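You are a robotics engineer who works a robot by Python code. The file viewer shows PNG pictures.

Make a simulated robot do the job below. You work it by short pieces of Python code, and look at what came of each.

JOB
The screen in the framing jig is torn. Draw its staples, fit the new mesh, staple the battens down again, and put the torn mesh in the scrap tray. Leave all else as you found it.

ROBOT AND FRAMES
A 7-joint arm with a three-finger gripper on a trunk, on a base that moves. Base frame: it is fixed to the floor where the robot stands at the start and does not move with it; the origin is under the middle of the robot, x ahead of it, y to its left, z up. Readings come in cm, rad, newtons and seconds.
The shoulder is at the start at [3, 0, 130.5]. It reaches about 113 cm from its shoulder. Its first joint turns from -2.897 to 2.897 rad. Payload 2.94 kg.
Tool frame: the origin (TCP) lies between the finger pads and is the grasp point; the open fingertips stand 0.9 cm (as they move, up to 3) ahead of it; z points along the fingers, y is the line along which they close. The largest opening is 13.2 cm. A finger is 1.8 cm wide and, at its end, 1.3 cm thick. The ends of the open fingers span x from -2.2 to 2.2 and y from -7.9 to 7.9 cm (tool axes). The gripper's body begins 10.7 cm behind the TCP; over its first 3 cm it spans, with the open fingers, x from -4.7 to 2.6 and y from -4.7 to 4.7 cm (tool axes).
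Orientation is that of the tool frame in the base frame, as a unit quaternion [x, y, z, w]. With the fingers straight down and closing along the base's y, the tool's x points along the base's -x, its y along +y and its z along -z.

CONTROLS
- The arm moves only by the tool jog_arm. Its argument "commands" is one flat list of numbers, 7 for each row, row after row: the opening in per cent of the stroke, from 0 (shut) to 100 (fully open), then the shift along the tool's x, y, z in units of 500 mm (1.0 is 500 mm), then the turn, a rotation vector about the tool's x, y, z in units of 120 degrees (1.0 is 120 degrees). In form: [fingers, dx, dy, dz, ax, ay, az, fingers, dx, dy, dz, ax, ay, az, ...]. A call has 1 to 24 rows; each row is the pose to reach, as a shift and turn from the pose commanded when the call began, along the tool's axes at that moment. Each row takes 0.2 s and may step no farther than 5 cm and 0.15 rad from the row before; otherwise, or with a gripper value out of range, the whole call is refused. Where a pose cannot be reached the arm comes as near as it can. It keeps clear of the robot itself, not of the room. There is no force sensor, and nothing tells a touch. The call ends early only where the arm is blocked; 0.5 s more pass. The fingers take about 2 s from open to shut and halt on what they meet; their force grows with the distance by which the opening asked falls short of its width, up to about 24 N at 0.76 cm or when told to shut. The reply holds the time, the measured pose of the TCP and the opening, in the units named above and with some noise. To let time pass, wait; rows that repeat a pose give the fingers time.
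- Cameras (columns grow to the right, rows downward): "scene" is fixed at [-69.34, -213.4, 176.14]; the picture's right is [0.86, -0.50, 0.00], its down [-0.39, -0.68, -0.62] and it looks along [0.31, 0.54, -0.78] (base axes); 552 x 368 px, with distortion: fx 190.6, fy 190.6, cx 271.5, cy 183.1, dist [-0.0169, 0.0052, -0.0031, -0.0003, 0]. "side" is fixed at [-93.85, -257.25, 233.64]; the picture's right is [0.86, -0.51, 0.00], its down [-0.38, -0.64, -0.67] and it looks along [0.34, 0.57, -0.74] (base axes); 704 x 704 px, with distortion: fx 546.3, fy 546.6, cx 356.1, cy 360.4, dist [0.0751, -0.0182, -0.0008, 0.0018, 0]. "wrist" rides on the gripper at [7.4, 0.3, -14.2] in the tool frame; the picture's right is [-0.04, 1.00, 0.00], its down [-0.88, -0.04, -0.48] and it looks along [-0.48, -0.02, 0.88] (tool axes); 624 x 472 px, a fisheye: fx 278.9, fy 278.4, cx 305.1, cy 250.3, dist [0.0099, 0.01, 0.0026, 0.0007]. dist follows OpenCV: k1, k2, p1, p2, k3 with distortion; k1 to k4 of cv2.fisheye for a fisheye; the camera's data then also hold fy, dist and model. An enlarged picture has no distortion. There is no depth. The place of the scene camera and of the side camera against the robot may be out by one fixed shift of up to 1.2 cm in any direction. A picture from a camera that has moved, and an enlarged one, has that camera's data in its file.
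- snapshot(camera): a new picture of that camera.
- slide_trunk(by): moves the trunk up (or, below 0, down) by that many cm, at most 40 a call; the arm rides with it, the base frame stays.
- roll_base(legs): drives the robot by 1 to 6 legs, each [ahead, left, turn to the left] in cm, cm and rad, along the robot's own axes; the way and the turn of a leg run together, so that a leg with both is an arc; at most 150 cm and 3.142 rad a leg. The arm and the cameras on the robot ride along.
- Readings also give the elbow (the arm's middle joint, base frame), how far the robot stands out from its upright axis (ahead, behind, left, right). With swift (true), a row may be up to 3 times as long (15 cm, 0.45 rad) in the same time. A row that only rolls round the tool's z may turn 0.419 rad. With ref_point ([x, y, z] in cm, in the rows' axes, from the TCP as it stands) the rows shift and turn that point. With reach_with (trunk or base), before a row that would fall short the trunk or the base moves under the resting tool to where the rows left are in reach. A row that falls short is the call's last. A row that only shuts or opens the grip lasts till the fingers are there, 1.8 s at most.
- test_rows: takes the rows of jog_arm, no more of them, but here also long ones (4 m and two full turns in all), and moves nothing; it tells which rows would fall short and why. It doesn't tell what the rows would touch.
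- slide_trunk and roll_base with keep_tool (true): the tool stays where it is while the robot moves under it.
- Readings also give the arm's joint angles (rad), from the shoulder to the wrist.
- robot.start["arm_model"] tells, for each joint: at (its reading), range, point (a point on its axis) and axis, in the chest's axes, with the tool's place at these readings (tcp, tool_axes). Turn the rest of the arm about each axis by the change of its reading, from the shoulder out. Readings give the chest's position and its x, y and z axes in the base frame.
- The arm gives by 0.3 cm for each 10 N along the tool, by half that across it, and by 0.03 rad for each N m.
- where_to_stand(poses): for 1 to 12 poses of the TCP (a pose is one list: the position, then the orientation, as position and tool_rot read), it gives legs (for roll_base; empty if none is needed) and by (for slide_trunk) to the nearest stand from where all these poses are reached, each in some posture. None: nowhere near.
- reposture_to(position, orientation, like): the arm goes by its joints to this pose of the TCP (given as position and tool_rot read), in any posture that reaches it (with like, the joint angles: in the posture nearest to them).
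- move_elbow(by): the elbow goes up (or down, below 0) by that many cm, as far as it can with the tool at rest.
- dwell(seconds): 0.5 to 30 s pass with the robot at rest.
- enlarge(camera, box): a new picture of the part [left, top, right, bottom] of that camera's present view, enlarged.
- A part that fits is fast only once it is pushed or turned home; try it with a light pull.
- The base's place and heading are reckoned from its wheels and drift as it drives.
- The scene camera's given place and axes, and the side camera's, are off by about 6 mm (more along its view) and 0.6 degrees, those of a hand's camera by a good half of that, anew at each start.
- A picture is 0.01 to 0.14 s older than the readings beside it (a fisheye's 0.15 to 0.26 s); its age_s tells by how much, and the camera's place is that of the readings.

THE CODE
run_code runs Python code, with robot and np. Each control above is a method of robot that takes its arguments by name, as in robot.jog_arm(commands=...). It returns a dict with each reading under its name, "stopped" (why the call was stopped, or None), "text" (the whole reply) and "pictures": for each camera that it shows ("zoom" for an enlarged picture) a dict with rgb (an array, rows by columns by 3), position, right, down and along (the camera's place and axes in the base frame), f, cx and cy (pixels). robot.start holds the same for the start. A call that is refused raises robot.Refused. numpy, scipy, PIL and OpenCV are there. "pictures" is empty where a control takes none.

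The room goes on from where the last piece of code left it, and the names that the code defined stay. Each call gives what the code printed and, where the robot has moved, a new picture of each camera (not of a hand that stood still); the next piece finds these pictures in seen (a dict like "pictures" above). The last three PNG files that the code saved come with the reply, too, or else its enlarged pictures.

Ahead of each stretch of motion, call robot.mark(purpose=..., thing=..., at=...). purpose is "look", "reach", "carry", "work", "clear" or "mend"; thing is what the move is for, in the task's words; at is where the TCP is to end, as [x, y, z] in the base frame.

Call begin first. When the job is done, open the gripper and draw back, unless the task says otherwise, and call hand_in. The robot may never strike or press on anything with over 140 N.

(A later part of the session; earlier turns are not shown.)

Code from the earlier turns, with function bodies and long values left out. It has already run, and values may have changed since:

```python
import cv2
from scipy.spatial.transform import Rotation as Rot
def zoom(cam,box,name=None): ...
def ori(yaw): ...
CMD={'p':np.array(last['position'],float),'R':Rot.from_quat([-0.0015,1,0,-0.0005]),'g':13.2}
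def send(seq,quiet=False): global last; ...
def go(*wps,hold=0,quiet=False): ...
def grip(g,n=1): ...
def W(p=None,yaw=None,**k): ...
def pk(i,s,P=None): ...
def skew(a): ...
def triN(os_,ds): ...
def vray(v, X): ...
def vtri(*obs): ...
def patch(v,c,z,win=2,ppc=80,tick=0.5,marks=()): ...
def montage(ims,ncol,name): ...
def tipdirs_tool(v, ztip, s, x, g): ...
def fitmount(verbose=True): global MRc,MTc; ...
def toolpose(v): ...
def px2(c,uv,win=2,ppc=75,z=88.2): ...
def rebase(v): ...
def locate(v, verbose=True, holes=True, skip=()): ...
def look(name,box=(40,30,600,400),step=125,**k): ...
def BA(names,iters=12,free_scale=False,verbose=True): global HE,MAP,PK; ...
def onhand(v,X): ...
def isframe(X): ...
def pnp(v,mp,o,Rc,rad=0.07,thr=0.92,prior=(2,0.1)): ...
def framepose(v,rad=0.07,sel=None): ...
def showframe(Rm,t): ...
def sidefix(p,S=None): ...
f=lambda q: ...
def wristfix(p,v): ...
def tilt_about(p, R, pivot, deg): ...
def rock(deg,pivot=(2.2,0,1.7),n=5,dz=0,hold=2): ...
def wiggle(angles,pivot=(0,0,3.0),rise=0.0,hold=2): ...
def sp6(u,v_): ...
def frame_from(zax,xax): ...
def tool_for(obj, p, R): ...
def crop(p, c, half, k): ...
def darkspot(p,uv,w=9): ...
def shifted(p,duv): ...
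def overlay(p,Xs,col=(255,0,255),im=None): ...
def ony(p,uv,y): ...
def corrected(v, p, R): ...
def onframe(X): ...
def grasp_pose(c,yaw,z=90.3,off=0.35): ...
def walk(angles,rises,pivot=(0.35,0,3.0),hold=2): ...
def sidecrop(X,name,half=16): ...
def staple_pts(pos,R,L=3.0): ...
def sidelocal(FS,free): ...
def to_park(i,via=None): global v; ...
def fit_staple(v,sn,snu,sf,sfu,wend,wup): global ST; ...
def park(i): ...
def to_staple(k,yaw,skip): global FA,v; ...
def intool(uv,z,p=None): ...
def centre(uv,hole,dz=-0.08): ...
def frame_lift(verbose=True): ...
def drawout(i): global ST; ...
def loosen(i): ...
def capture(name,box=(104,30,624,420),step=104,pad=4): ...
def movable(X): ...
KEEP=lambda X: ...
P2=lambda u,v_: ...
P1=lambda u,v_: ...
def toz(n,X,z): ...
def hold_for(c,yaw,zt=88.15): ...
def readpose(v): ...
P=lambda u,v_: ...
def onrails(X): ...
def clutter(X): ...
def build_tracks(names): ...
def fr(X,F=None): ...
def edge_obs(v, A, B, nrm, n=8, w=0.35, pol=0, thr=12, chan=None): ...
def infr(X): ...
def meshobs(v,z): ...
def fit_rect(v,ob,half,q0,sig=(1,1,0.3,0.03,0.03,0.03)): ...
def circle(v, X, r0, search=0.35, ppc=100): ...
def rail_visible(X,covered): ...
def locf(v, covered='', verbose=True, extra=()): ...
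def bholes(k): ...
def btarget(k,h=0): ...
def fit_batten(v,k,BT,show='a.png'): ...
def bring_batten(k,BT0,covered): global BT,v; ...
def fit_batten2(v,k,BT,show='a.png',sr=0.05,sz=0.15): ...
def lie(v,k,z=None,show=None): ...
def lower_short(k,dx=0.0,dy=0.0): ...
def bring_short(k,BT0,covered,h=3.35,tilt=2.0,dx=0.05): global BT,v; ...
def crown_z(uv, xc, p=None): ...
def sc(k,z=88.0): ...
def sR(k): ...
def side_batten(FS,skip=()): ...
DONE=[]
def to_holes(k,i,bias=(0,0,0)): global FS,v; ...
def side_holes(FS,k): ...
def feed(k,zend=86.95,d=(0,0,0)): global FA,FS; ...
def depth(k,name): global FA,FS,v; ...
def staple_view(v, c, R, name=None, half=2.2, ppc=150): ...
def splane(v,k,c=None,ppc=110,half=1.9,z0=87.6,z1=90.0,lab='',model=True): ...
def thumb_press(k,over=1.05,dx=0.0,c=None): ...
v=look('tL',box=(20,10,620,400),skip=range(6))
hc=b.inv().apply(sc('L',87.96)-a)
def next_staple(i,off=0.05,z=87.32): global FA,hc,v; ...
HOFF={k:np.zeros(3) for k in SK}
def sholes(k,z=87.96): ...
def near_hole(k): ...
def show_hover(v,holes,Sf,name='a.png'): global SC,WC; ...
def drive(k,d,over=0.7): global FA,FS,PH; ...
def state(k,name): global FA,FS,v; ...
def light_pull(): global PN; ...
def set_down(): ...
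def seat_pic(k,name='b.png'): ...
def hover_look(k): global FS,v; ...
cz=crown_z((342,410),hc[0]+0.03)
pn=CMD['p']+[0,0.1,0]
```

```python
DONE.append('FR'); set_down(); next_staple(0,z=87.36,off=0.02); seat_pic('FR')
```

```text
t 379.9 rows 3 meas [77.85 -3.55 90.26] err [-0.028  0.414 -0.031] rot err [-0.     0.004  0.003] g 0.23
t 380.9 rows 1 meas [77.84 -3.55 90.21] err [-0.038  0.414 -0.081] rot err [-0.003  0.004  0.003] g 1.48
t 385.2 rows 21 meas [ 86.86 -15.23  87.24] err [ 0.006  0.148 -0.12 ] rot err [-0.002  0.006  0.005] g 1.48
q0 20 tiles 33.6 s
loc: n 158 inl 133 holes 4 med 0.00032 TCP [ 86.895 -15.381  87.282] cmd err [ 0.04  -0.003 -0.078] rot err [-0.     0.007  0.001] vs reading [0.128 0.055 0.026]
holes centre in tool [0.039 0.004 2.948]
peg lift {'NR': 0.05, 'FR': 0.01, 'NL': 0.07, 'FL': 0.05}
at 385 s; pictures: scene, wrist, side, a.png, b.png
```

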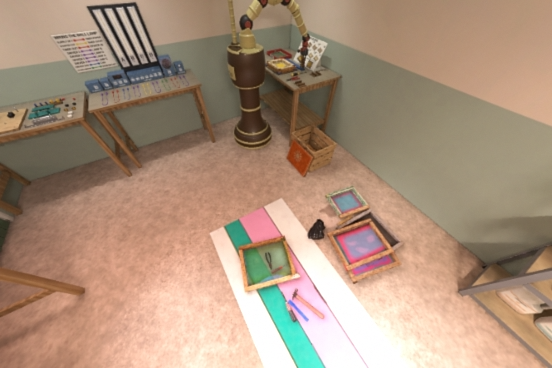

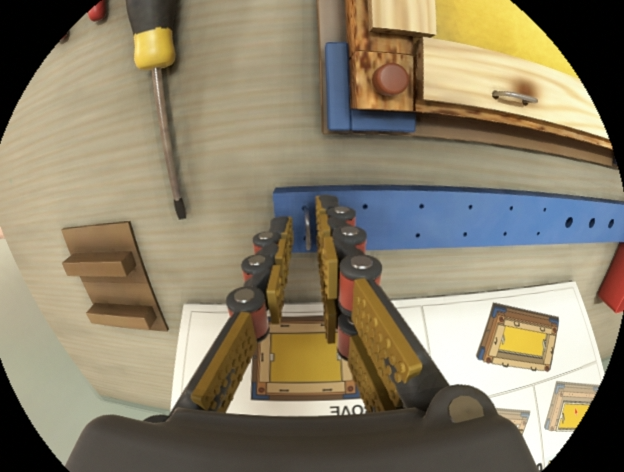

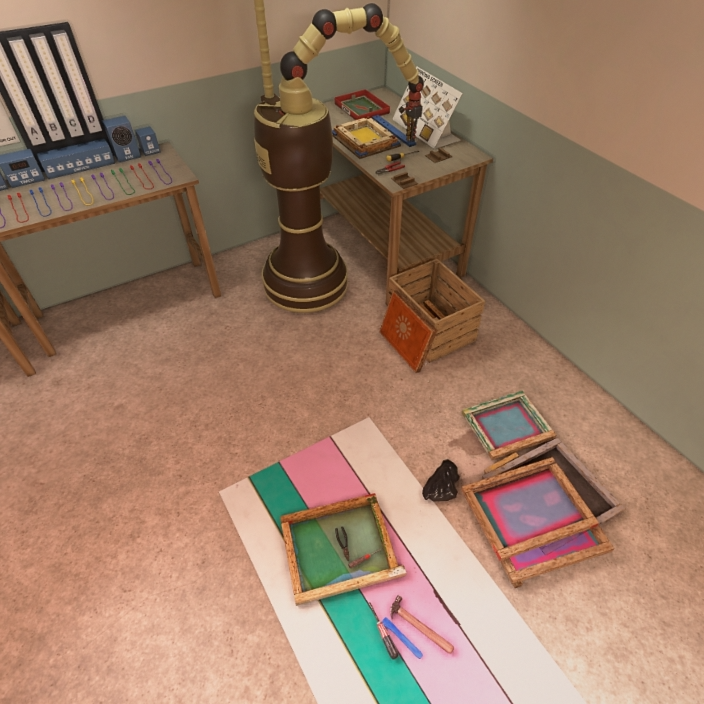

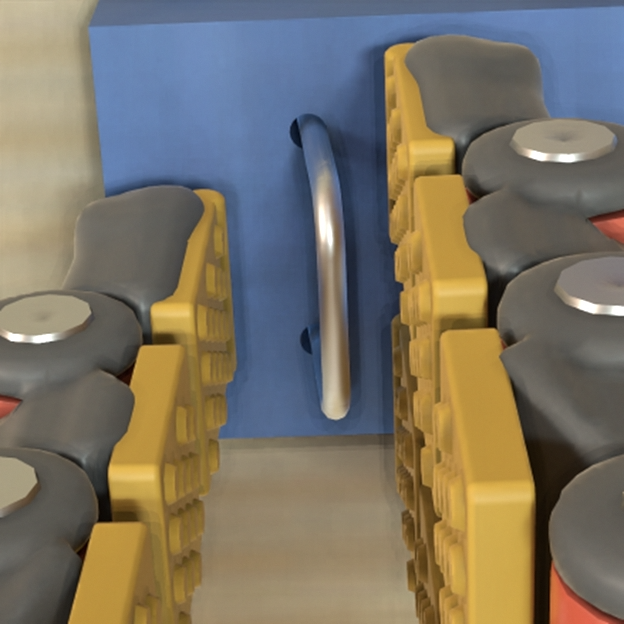

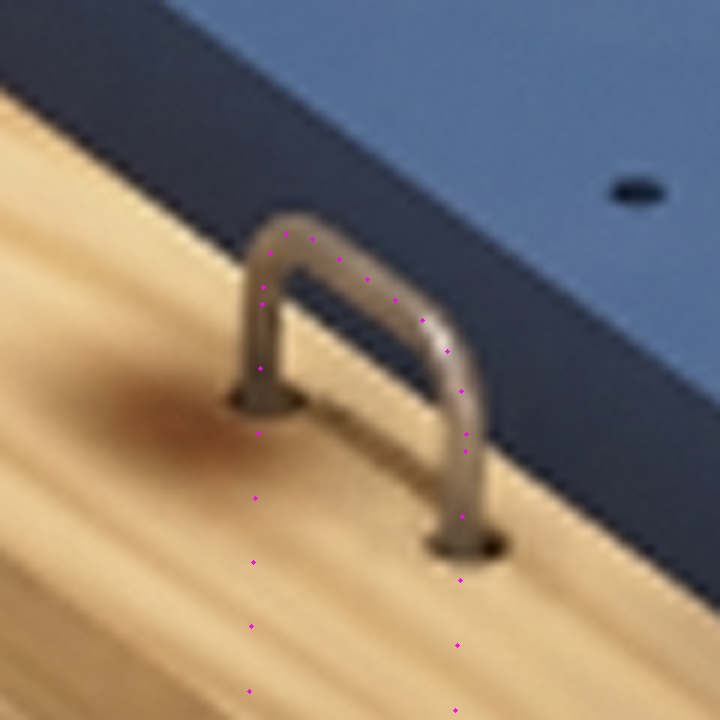

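```python
cz=crown_z((337,420),hc[0]); print(cz)
ST=(np.array([hc[0],-0.14,cz+3.0]),Rot.from_rotvec(np.radians([2.0,0,0])))
grip(0,1)
HOFF['R']=np.array([0.0,0.11,0]); SSH=np.array([-4,-6.0])
to_holes('R',0,bias=np.array([0.02,0.12,0.05]))
```

```text
1.1109718560836743
t 386.4 rows 1 meas [ 86.79 -15.17  87.06] err [-0.064  0.208 -0.3  ] rot err [-0.002  0.006  0.005] g 0.25
t 389.7 rows 16 meas [ 67.35 -10.74  92.77] err [-0.149  0.219 -0.243] rot err [-0.001 -0.     0.   ] g 0.25
hR 20 tiles 35.0 s
loc: n 120 inl 95 holes 4 med 0.00033 TCP [ 67.429 -10.91   92.872] cmd err [-0.071  0.05  -0.141] rot err [ 0.001 -0.001  0.002] vs reading [ 0.068  0.121 -0.013]
N [-7.6 -0.8  0. ] [-0.064  0.145  0.   ] (np.float32(0.29887348),)
N [-5.4 -0.8  0. ] [-0.029  0.14   0.   ] (np.float32(0.18252806),)
N [ 5.4 -0.8  0. ] [0.016 0.125 0.   ] (np.float32(0.3245351),)
N [ 7.6 -0.8  0. ] [0.046 0.11  0.   ] (np.float32(0.25141457),)
F [-7.6  0.8  0. ] None None
F [-5.4  0.8  0. ] [0.06  0.065 0.   ] (np.float32(0.32604578),)
F [5.4 0.8 0. ] [0.065 0.065 0.   ] (np.float32(0.32488838),)
F [7.6 0.8 0. ] [0.07 0.06 0.  ] (np.float32(0.332216),)
R [-1.1 -0.8  0. ] [-0.05  0.05  0.  ] (np.float32(0.15580472),)
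R [ 1.1 -0.8  0. ] [-0.025  0.03   0.   ] (np.float32(0.34321097),)
L [-1.1  0.8  0. ] [ 0.12  -0.006  0.   ] (np.float32(0.23138724),)
L [1.1 0.8 0. ] [ 0.135 -0.011  0.   ] (np.float32(0.27089077),)
near hole (array([-0.05, -0.04,  0.  ]), np.float32(0.3433586))
HOFF [-0.05  0.07  0.  ]
side shift [[-3.9, -6.9], [-3.4, -5.9]]
pred side [[214.0, 547.0], [219.0, 349.0], [530.0, 450.0], [535.0, 252.0]] wrist [[1073.0, 222.0], [1088.0, 515.0]]
at 390 s; pictures: scene, wrist, side, a.png, b.png
```

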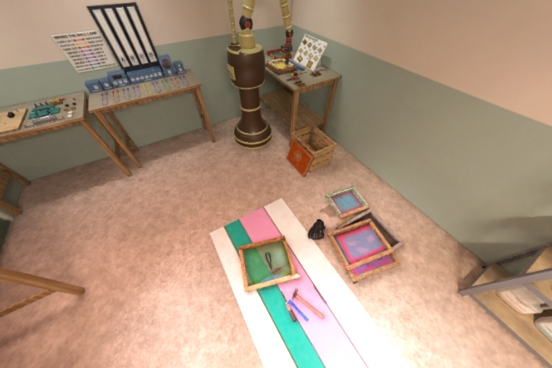

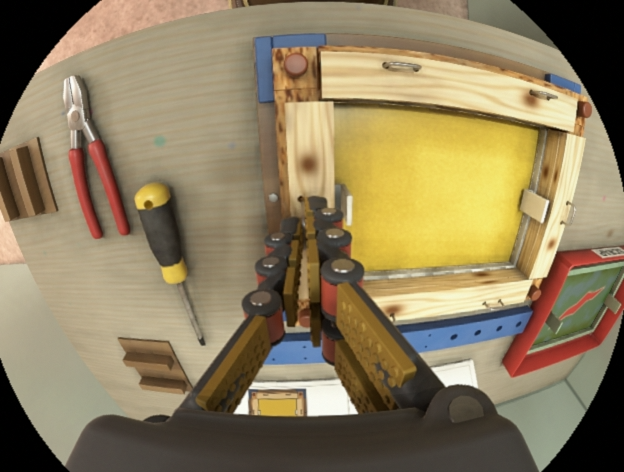

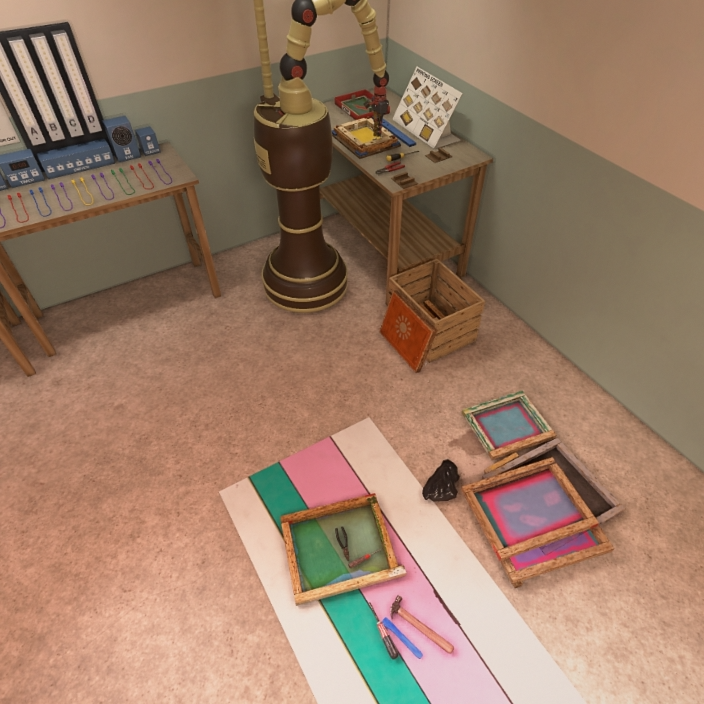

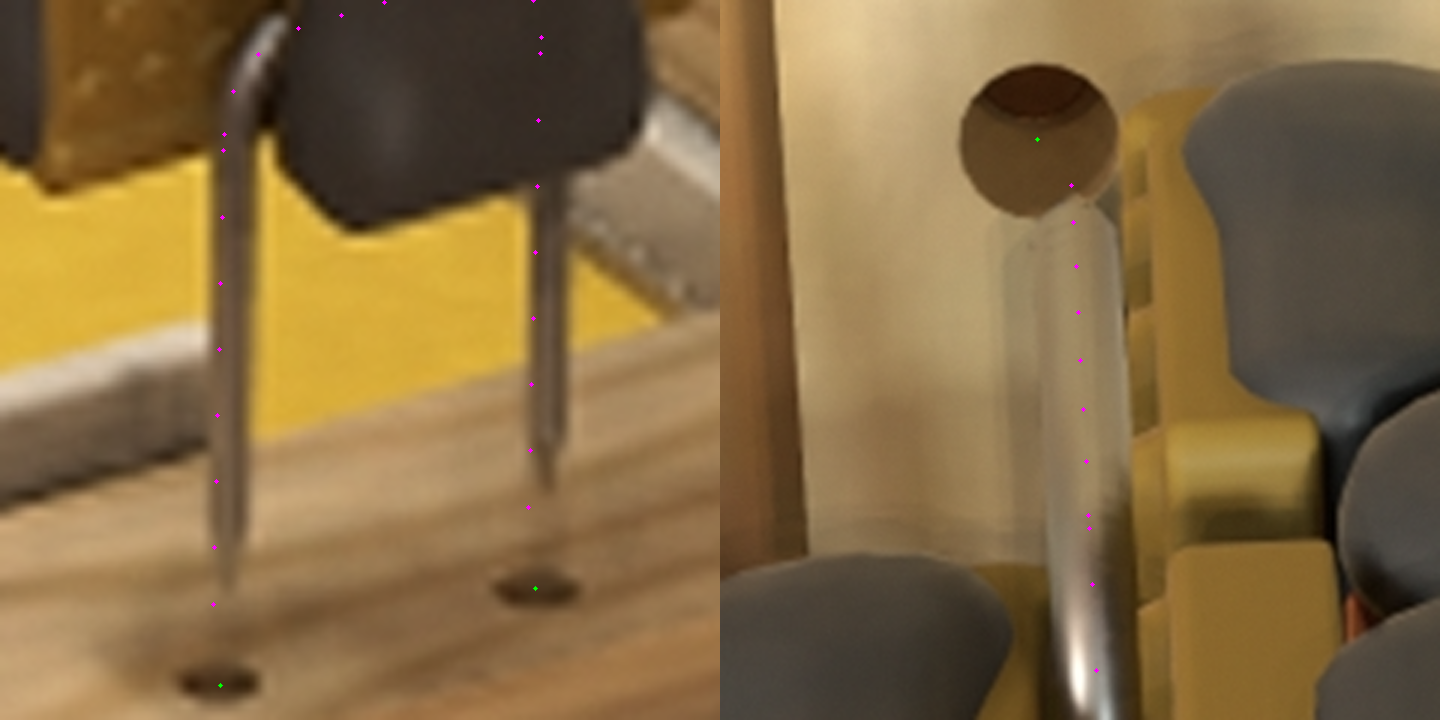

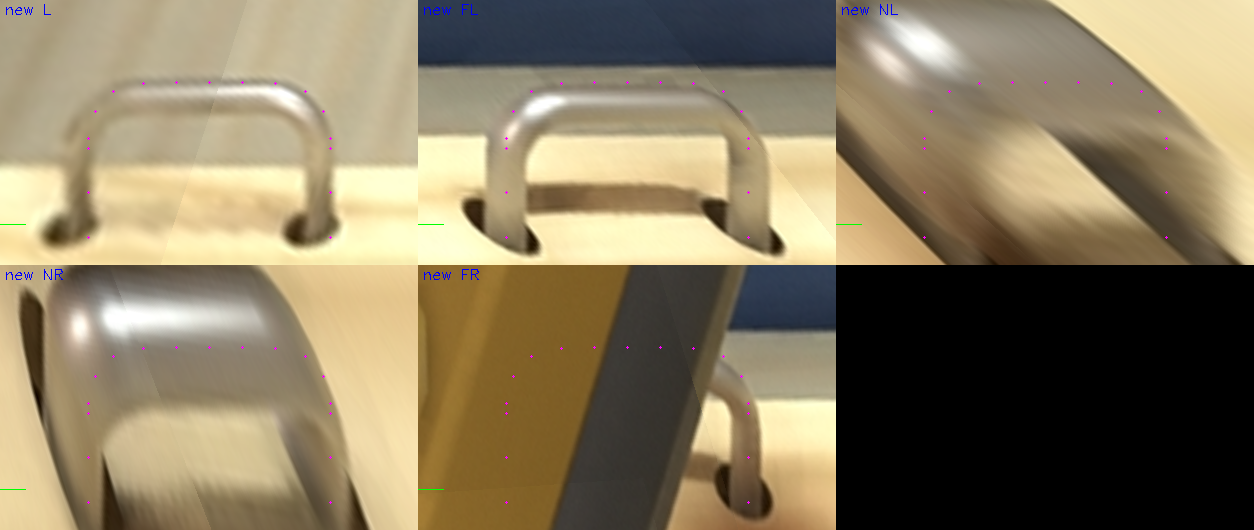

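```python
fit_staple(v,(229,540),(232,349),(547,440),(551,252),(1076,232),(1089,515))
drive('R',np.array([-0.05,0.05,0]),over=0.65); state('R','pR')
```

```text
in hand [-0.064 -0.14   4.116] [ 1.967 -0.325  0.085] res [ 0.   0.5 -0.2 -0.8  0.6  0.7 -0.1  2.2 -0.1  0.4  0.7 -0.1  0.  -0.2]
world [ 67.497 -10.903  88.754]
corr [-0.079 -0.118 -0.154] [-0.063  0.379 -0.047]
t 391.6 rows 8 meas [ 67.38 -10.85  91.29] err [-0.04   0.227  0.08 ] rot err [ 0.008 -0.001  0.001] g 0.25
t 393.5 rows 9 meas [ 67.53 -10.87  90.06] err [0.11  0.207 0.3  ] rot err [ 0.008 -0.001  0.001] g 0.25
pR 20 tiles 32.6 s
loc: n 104 inl 77 holes 4 med 0.00046 TCP [ 67.55  -11.061  90.181] cmd err [0.13  0.017 0.422] rot err [0.008 0.001 0.002] vs reading [-0.009  0.034 -0.022]
holes centre in tool [ 0.143 -0.037  2.223] crown if no slip 89.0628011874701
at 394 s; pictures: scene, wrist, side, a.png
```

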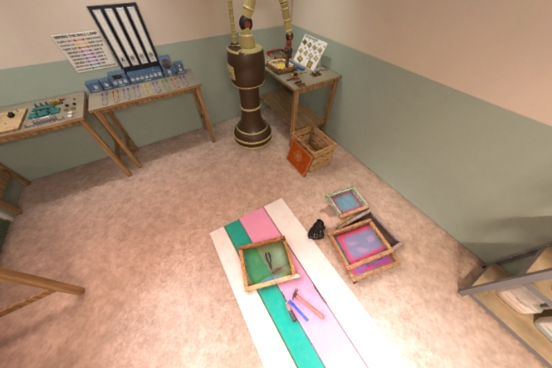

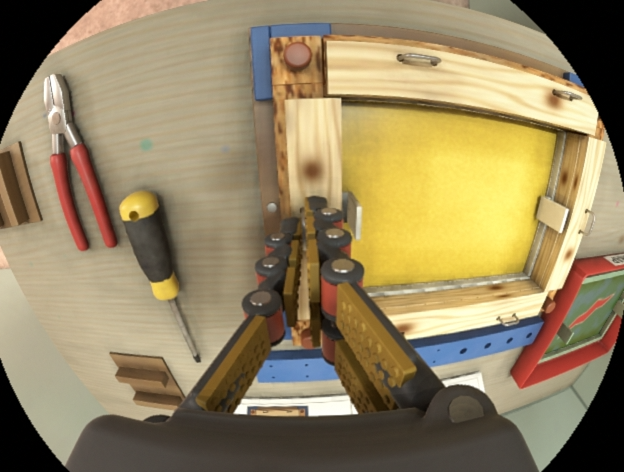

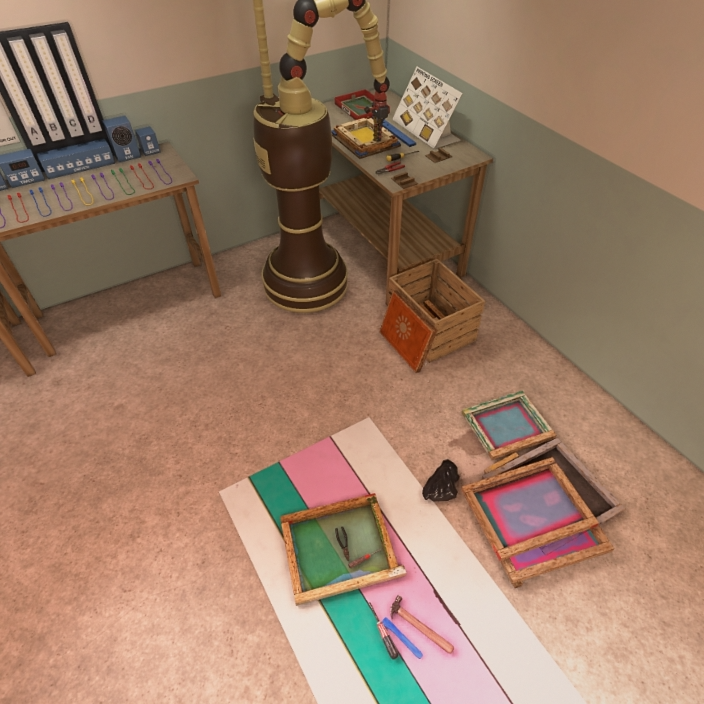

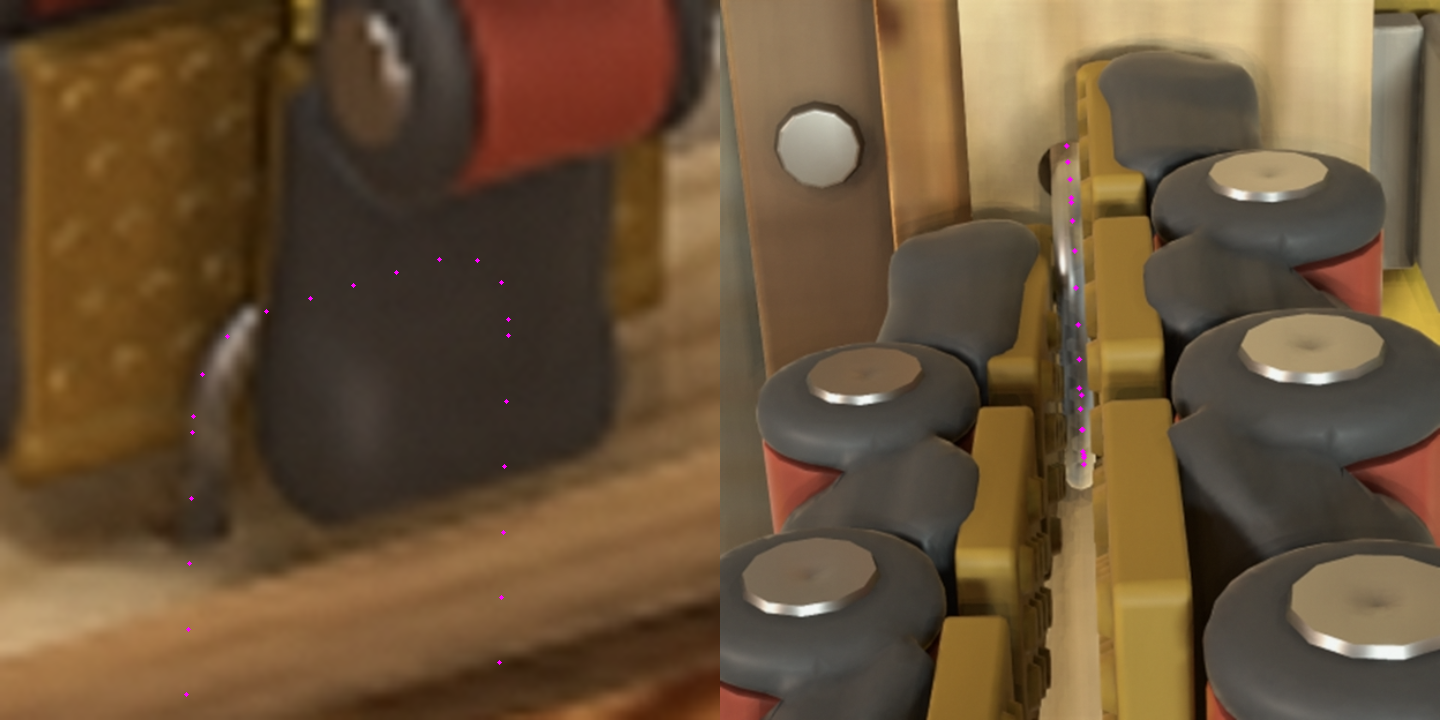

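```python
L_=light_pull(); sidecrop(sc('R',89.0),'b.png',10)
print(robot.start['position'], robot.start.get('tool_rot'))
```

```text
t 394.7 rows 5 meas [ 67.38 -10.77  90.34] err [-0.04   0.307 -0.311] rot err [0.006 0.001 0.001] g 0.25
peg lift {'NR': 0.32, 'FR': 0.29, 'NL': 0.09, 'FL': 0.07}
[41.08, -34.1, 107.1] [-0.001, 1.0, 0.0, -0.001]
at 395 s; pictures: scene, wrist, side, b.png
```

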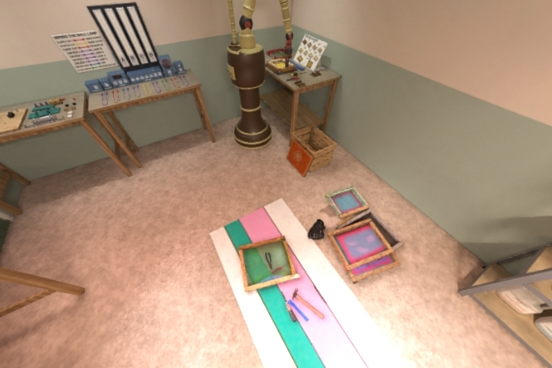

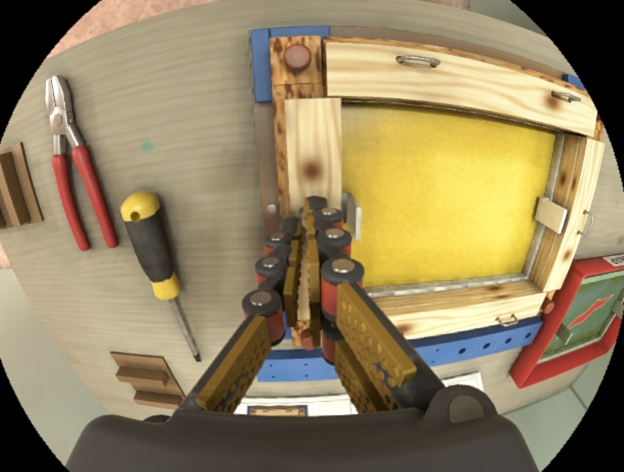

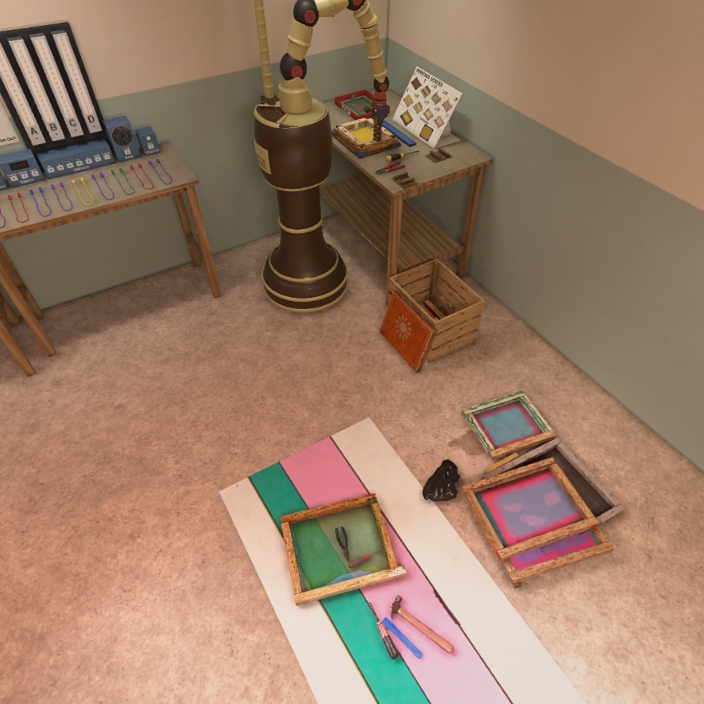

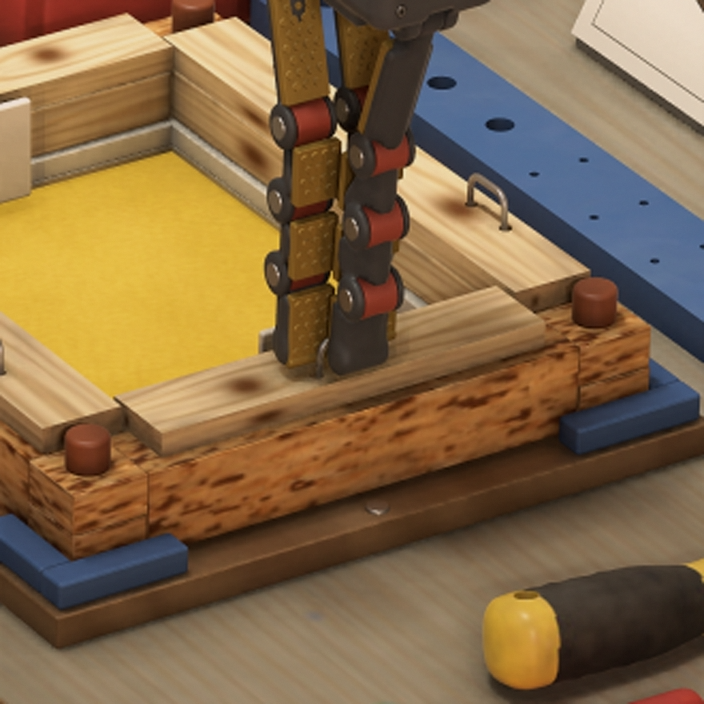

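```python
DONE.append('R'); set_down()
pn=CMD['p'].copy(); pe=np.array([62.0,-15.0,106.0])
robot.mark(purpose='clear',thing='finished screen',at=[float(x) for x in pe])
grip(1.5,1)
go(W([pn[0],pn[1],92.4],v=1.3),W([pn[0]-0.3,pn[1]-0.2,95.5],g=2.5,v=2.6,r=2),dict(p=pe,R=ori(0),g=13.2,v=4),hold=3)
frame_lift()
montage([cv2.resize(seat_pic(k,None),(480,480)) for k in ('L','FL','FR','NL','NR','R')],3,'a.png')
sidecrop(fr([6,6,0]),'b.png',52)
zoom('wrist',[230,90,560,400],'c.png')
```

```text
t 395.9 rows 3 meas [ 67.42 -10.92  90.14] err [ 0.     0.157 -0.091] rot err [0.006 0.001 0.001] g 0.25
t 396.9 rows 1 meas [ 67.26 -10.85  89.95] err [-0.16   0.227 -0.281] rot err [0.    0.001 0.001] g 1.48
t 400.0 rows 15 meas [ 61.92 -14.65 105.69] err [-0.08  0.35 -0.31] rot err [0.002 0.008 0.002] g 13.17
peg lift {'NR': 0.02, 'FR': 0.01, 'NL': 0.05, 'FL': 0.04}
at 400 s; pictures: scene, wrist, side, a.png, b.png, c.png
```

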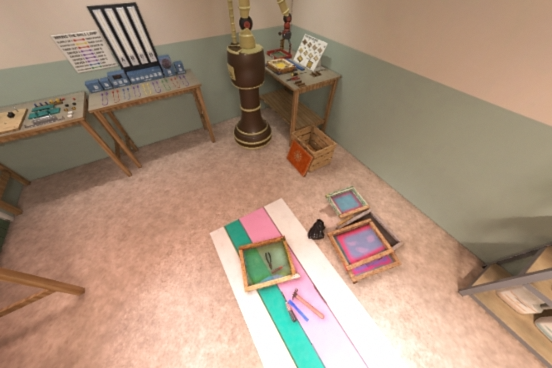

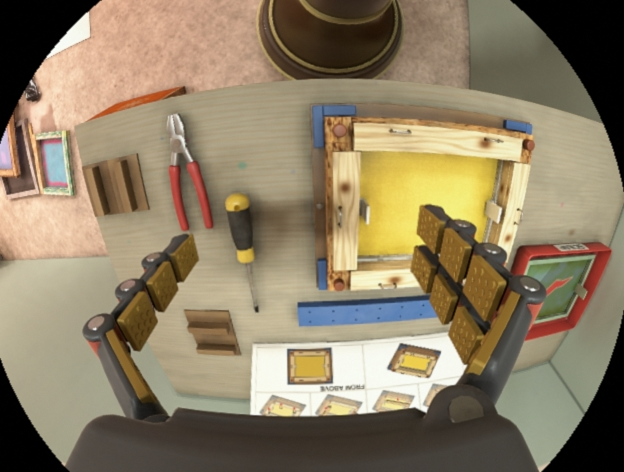

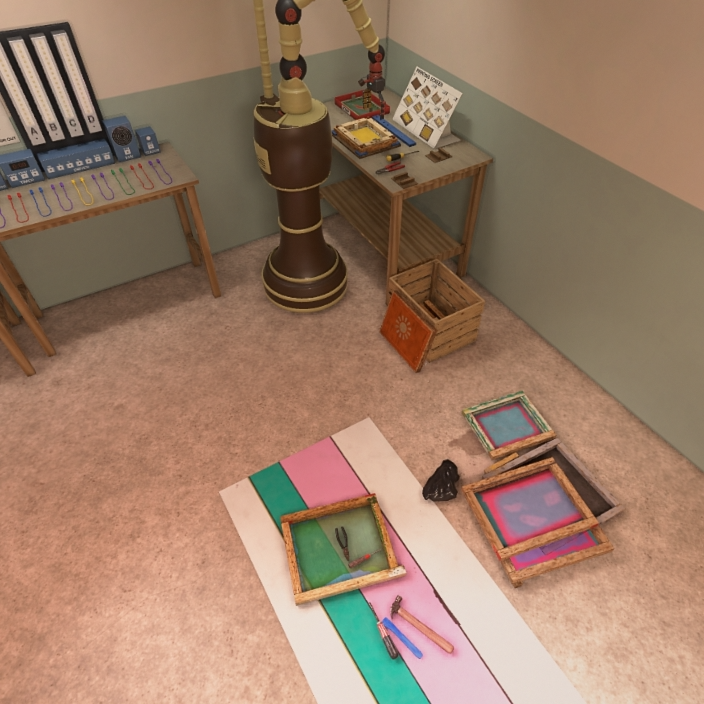

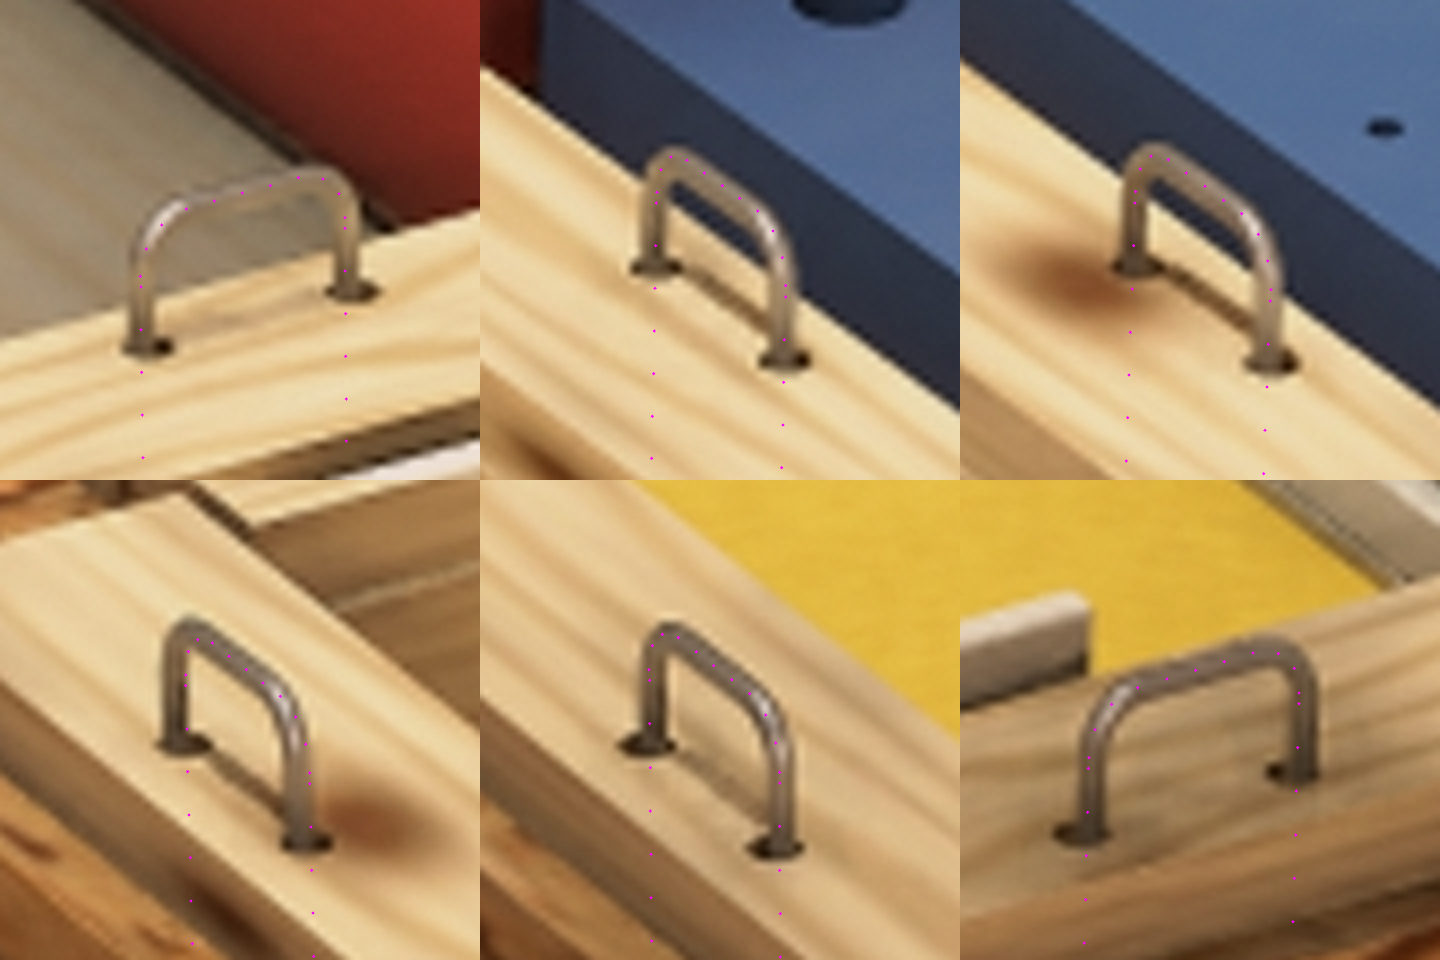

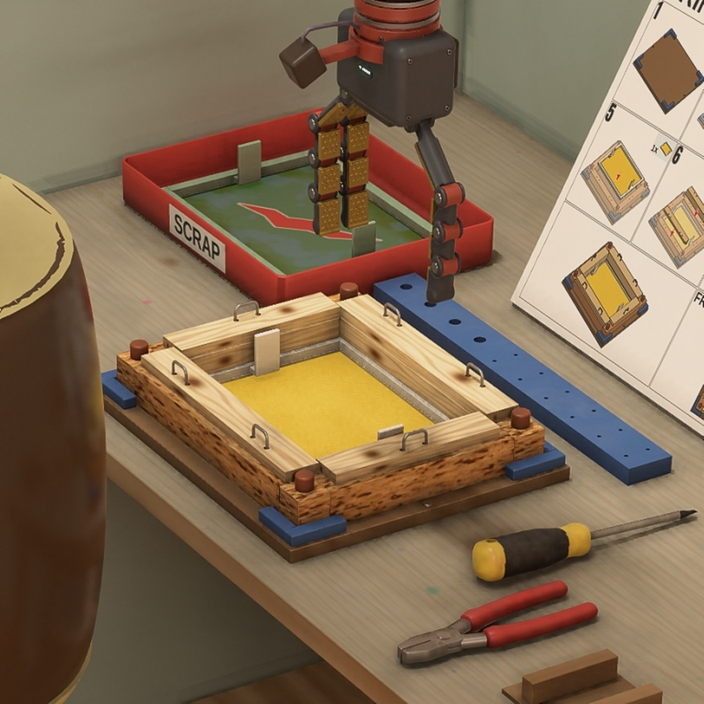

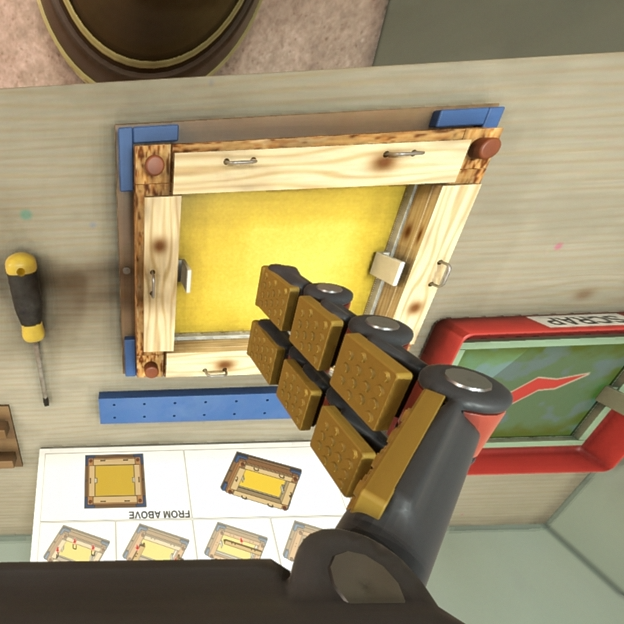

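```python
s0=np.asarray(robot.start['pictures']['side']['rgb']).astype(np.uint8); s1=np.asarray(robot.snapshot(camera='side')['pictures']['side']['rgb']).astype(np.uint8)
cr=lambda s: cv2.resize(s[55:205,315:505],None,fx=3.7,fy=3.7,interpolation=cv2.INTER_CUBIC)
montage([cr(s0),cr(s1)],2,'a.png')
zoom('side',[330,85,395,125],'b.png')
zoom('side',[328,112,402,160],'c.png')
```

```text
at 400 s; pictures: a.png, b.png, c.png
```

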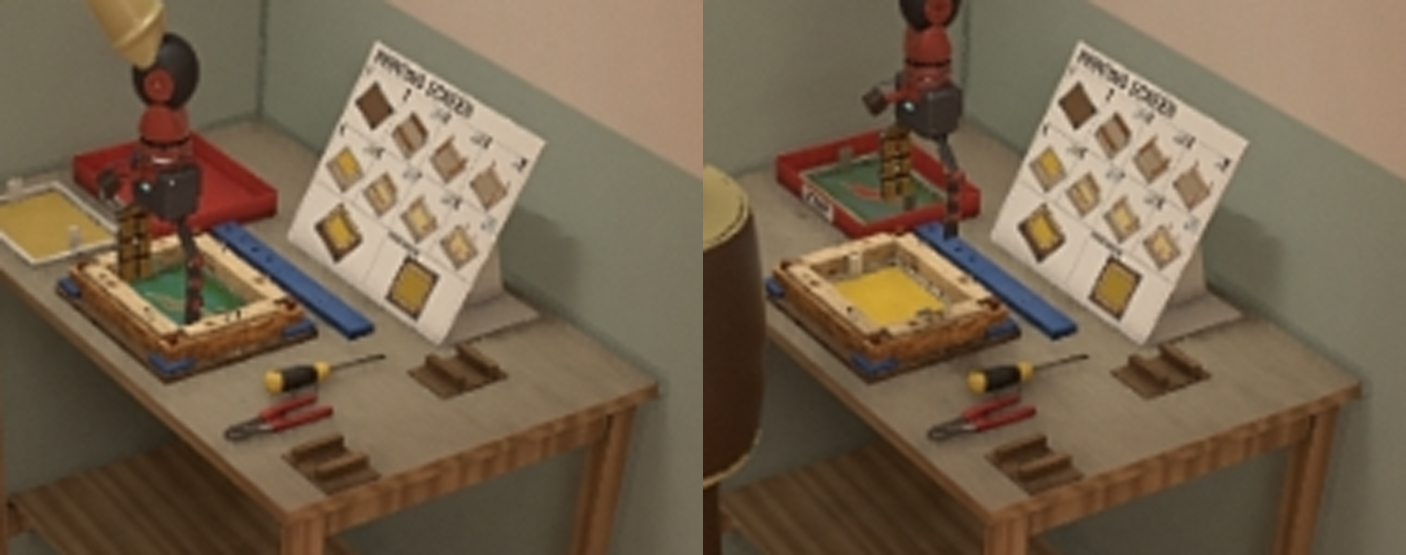

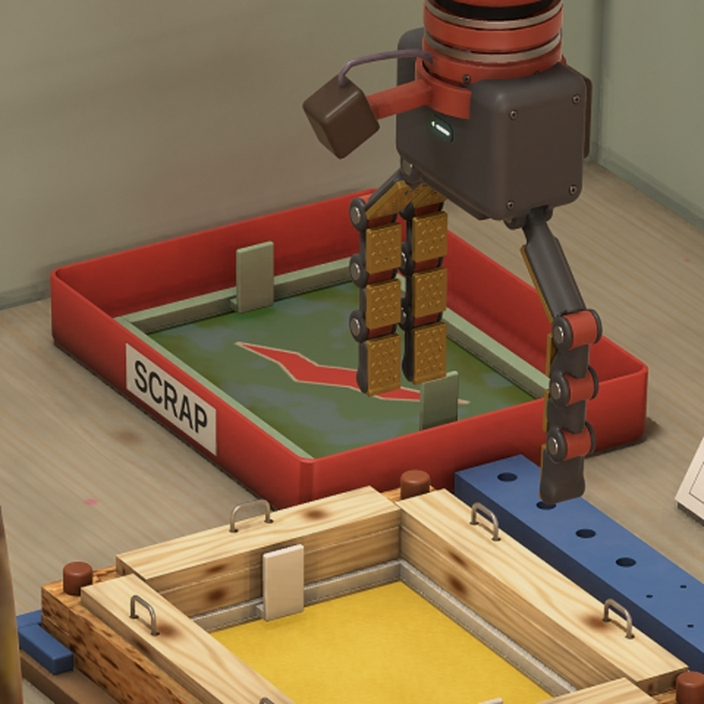

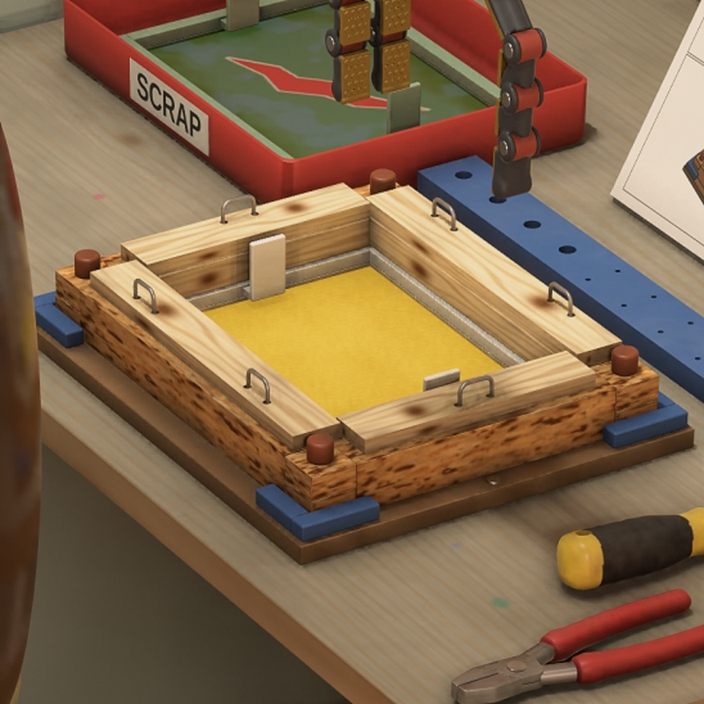

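Request:
hand_in()

```text
Handed in.
```

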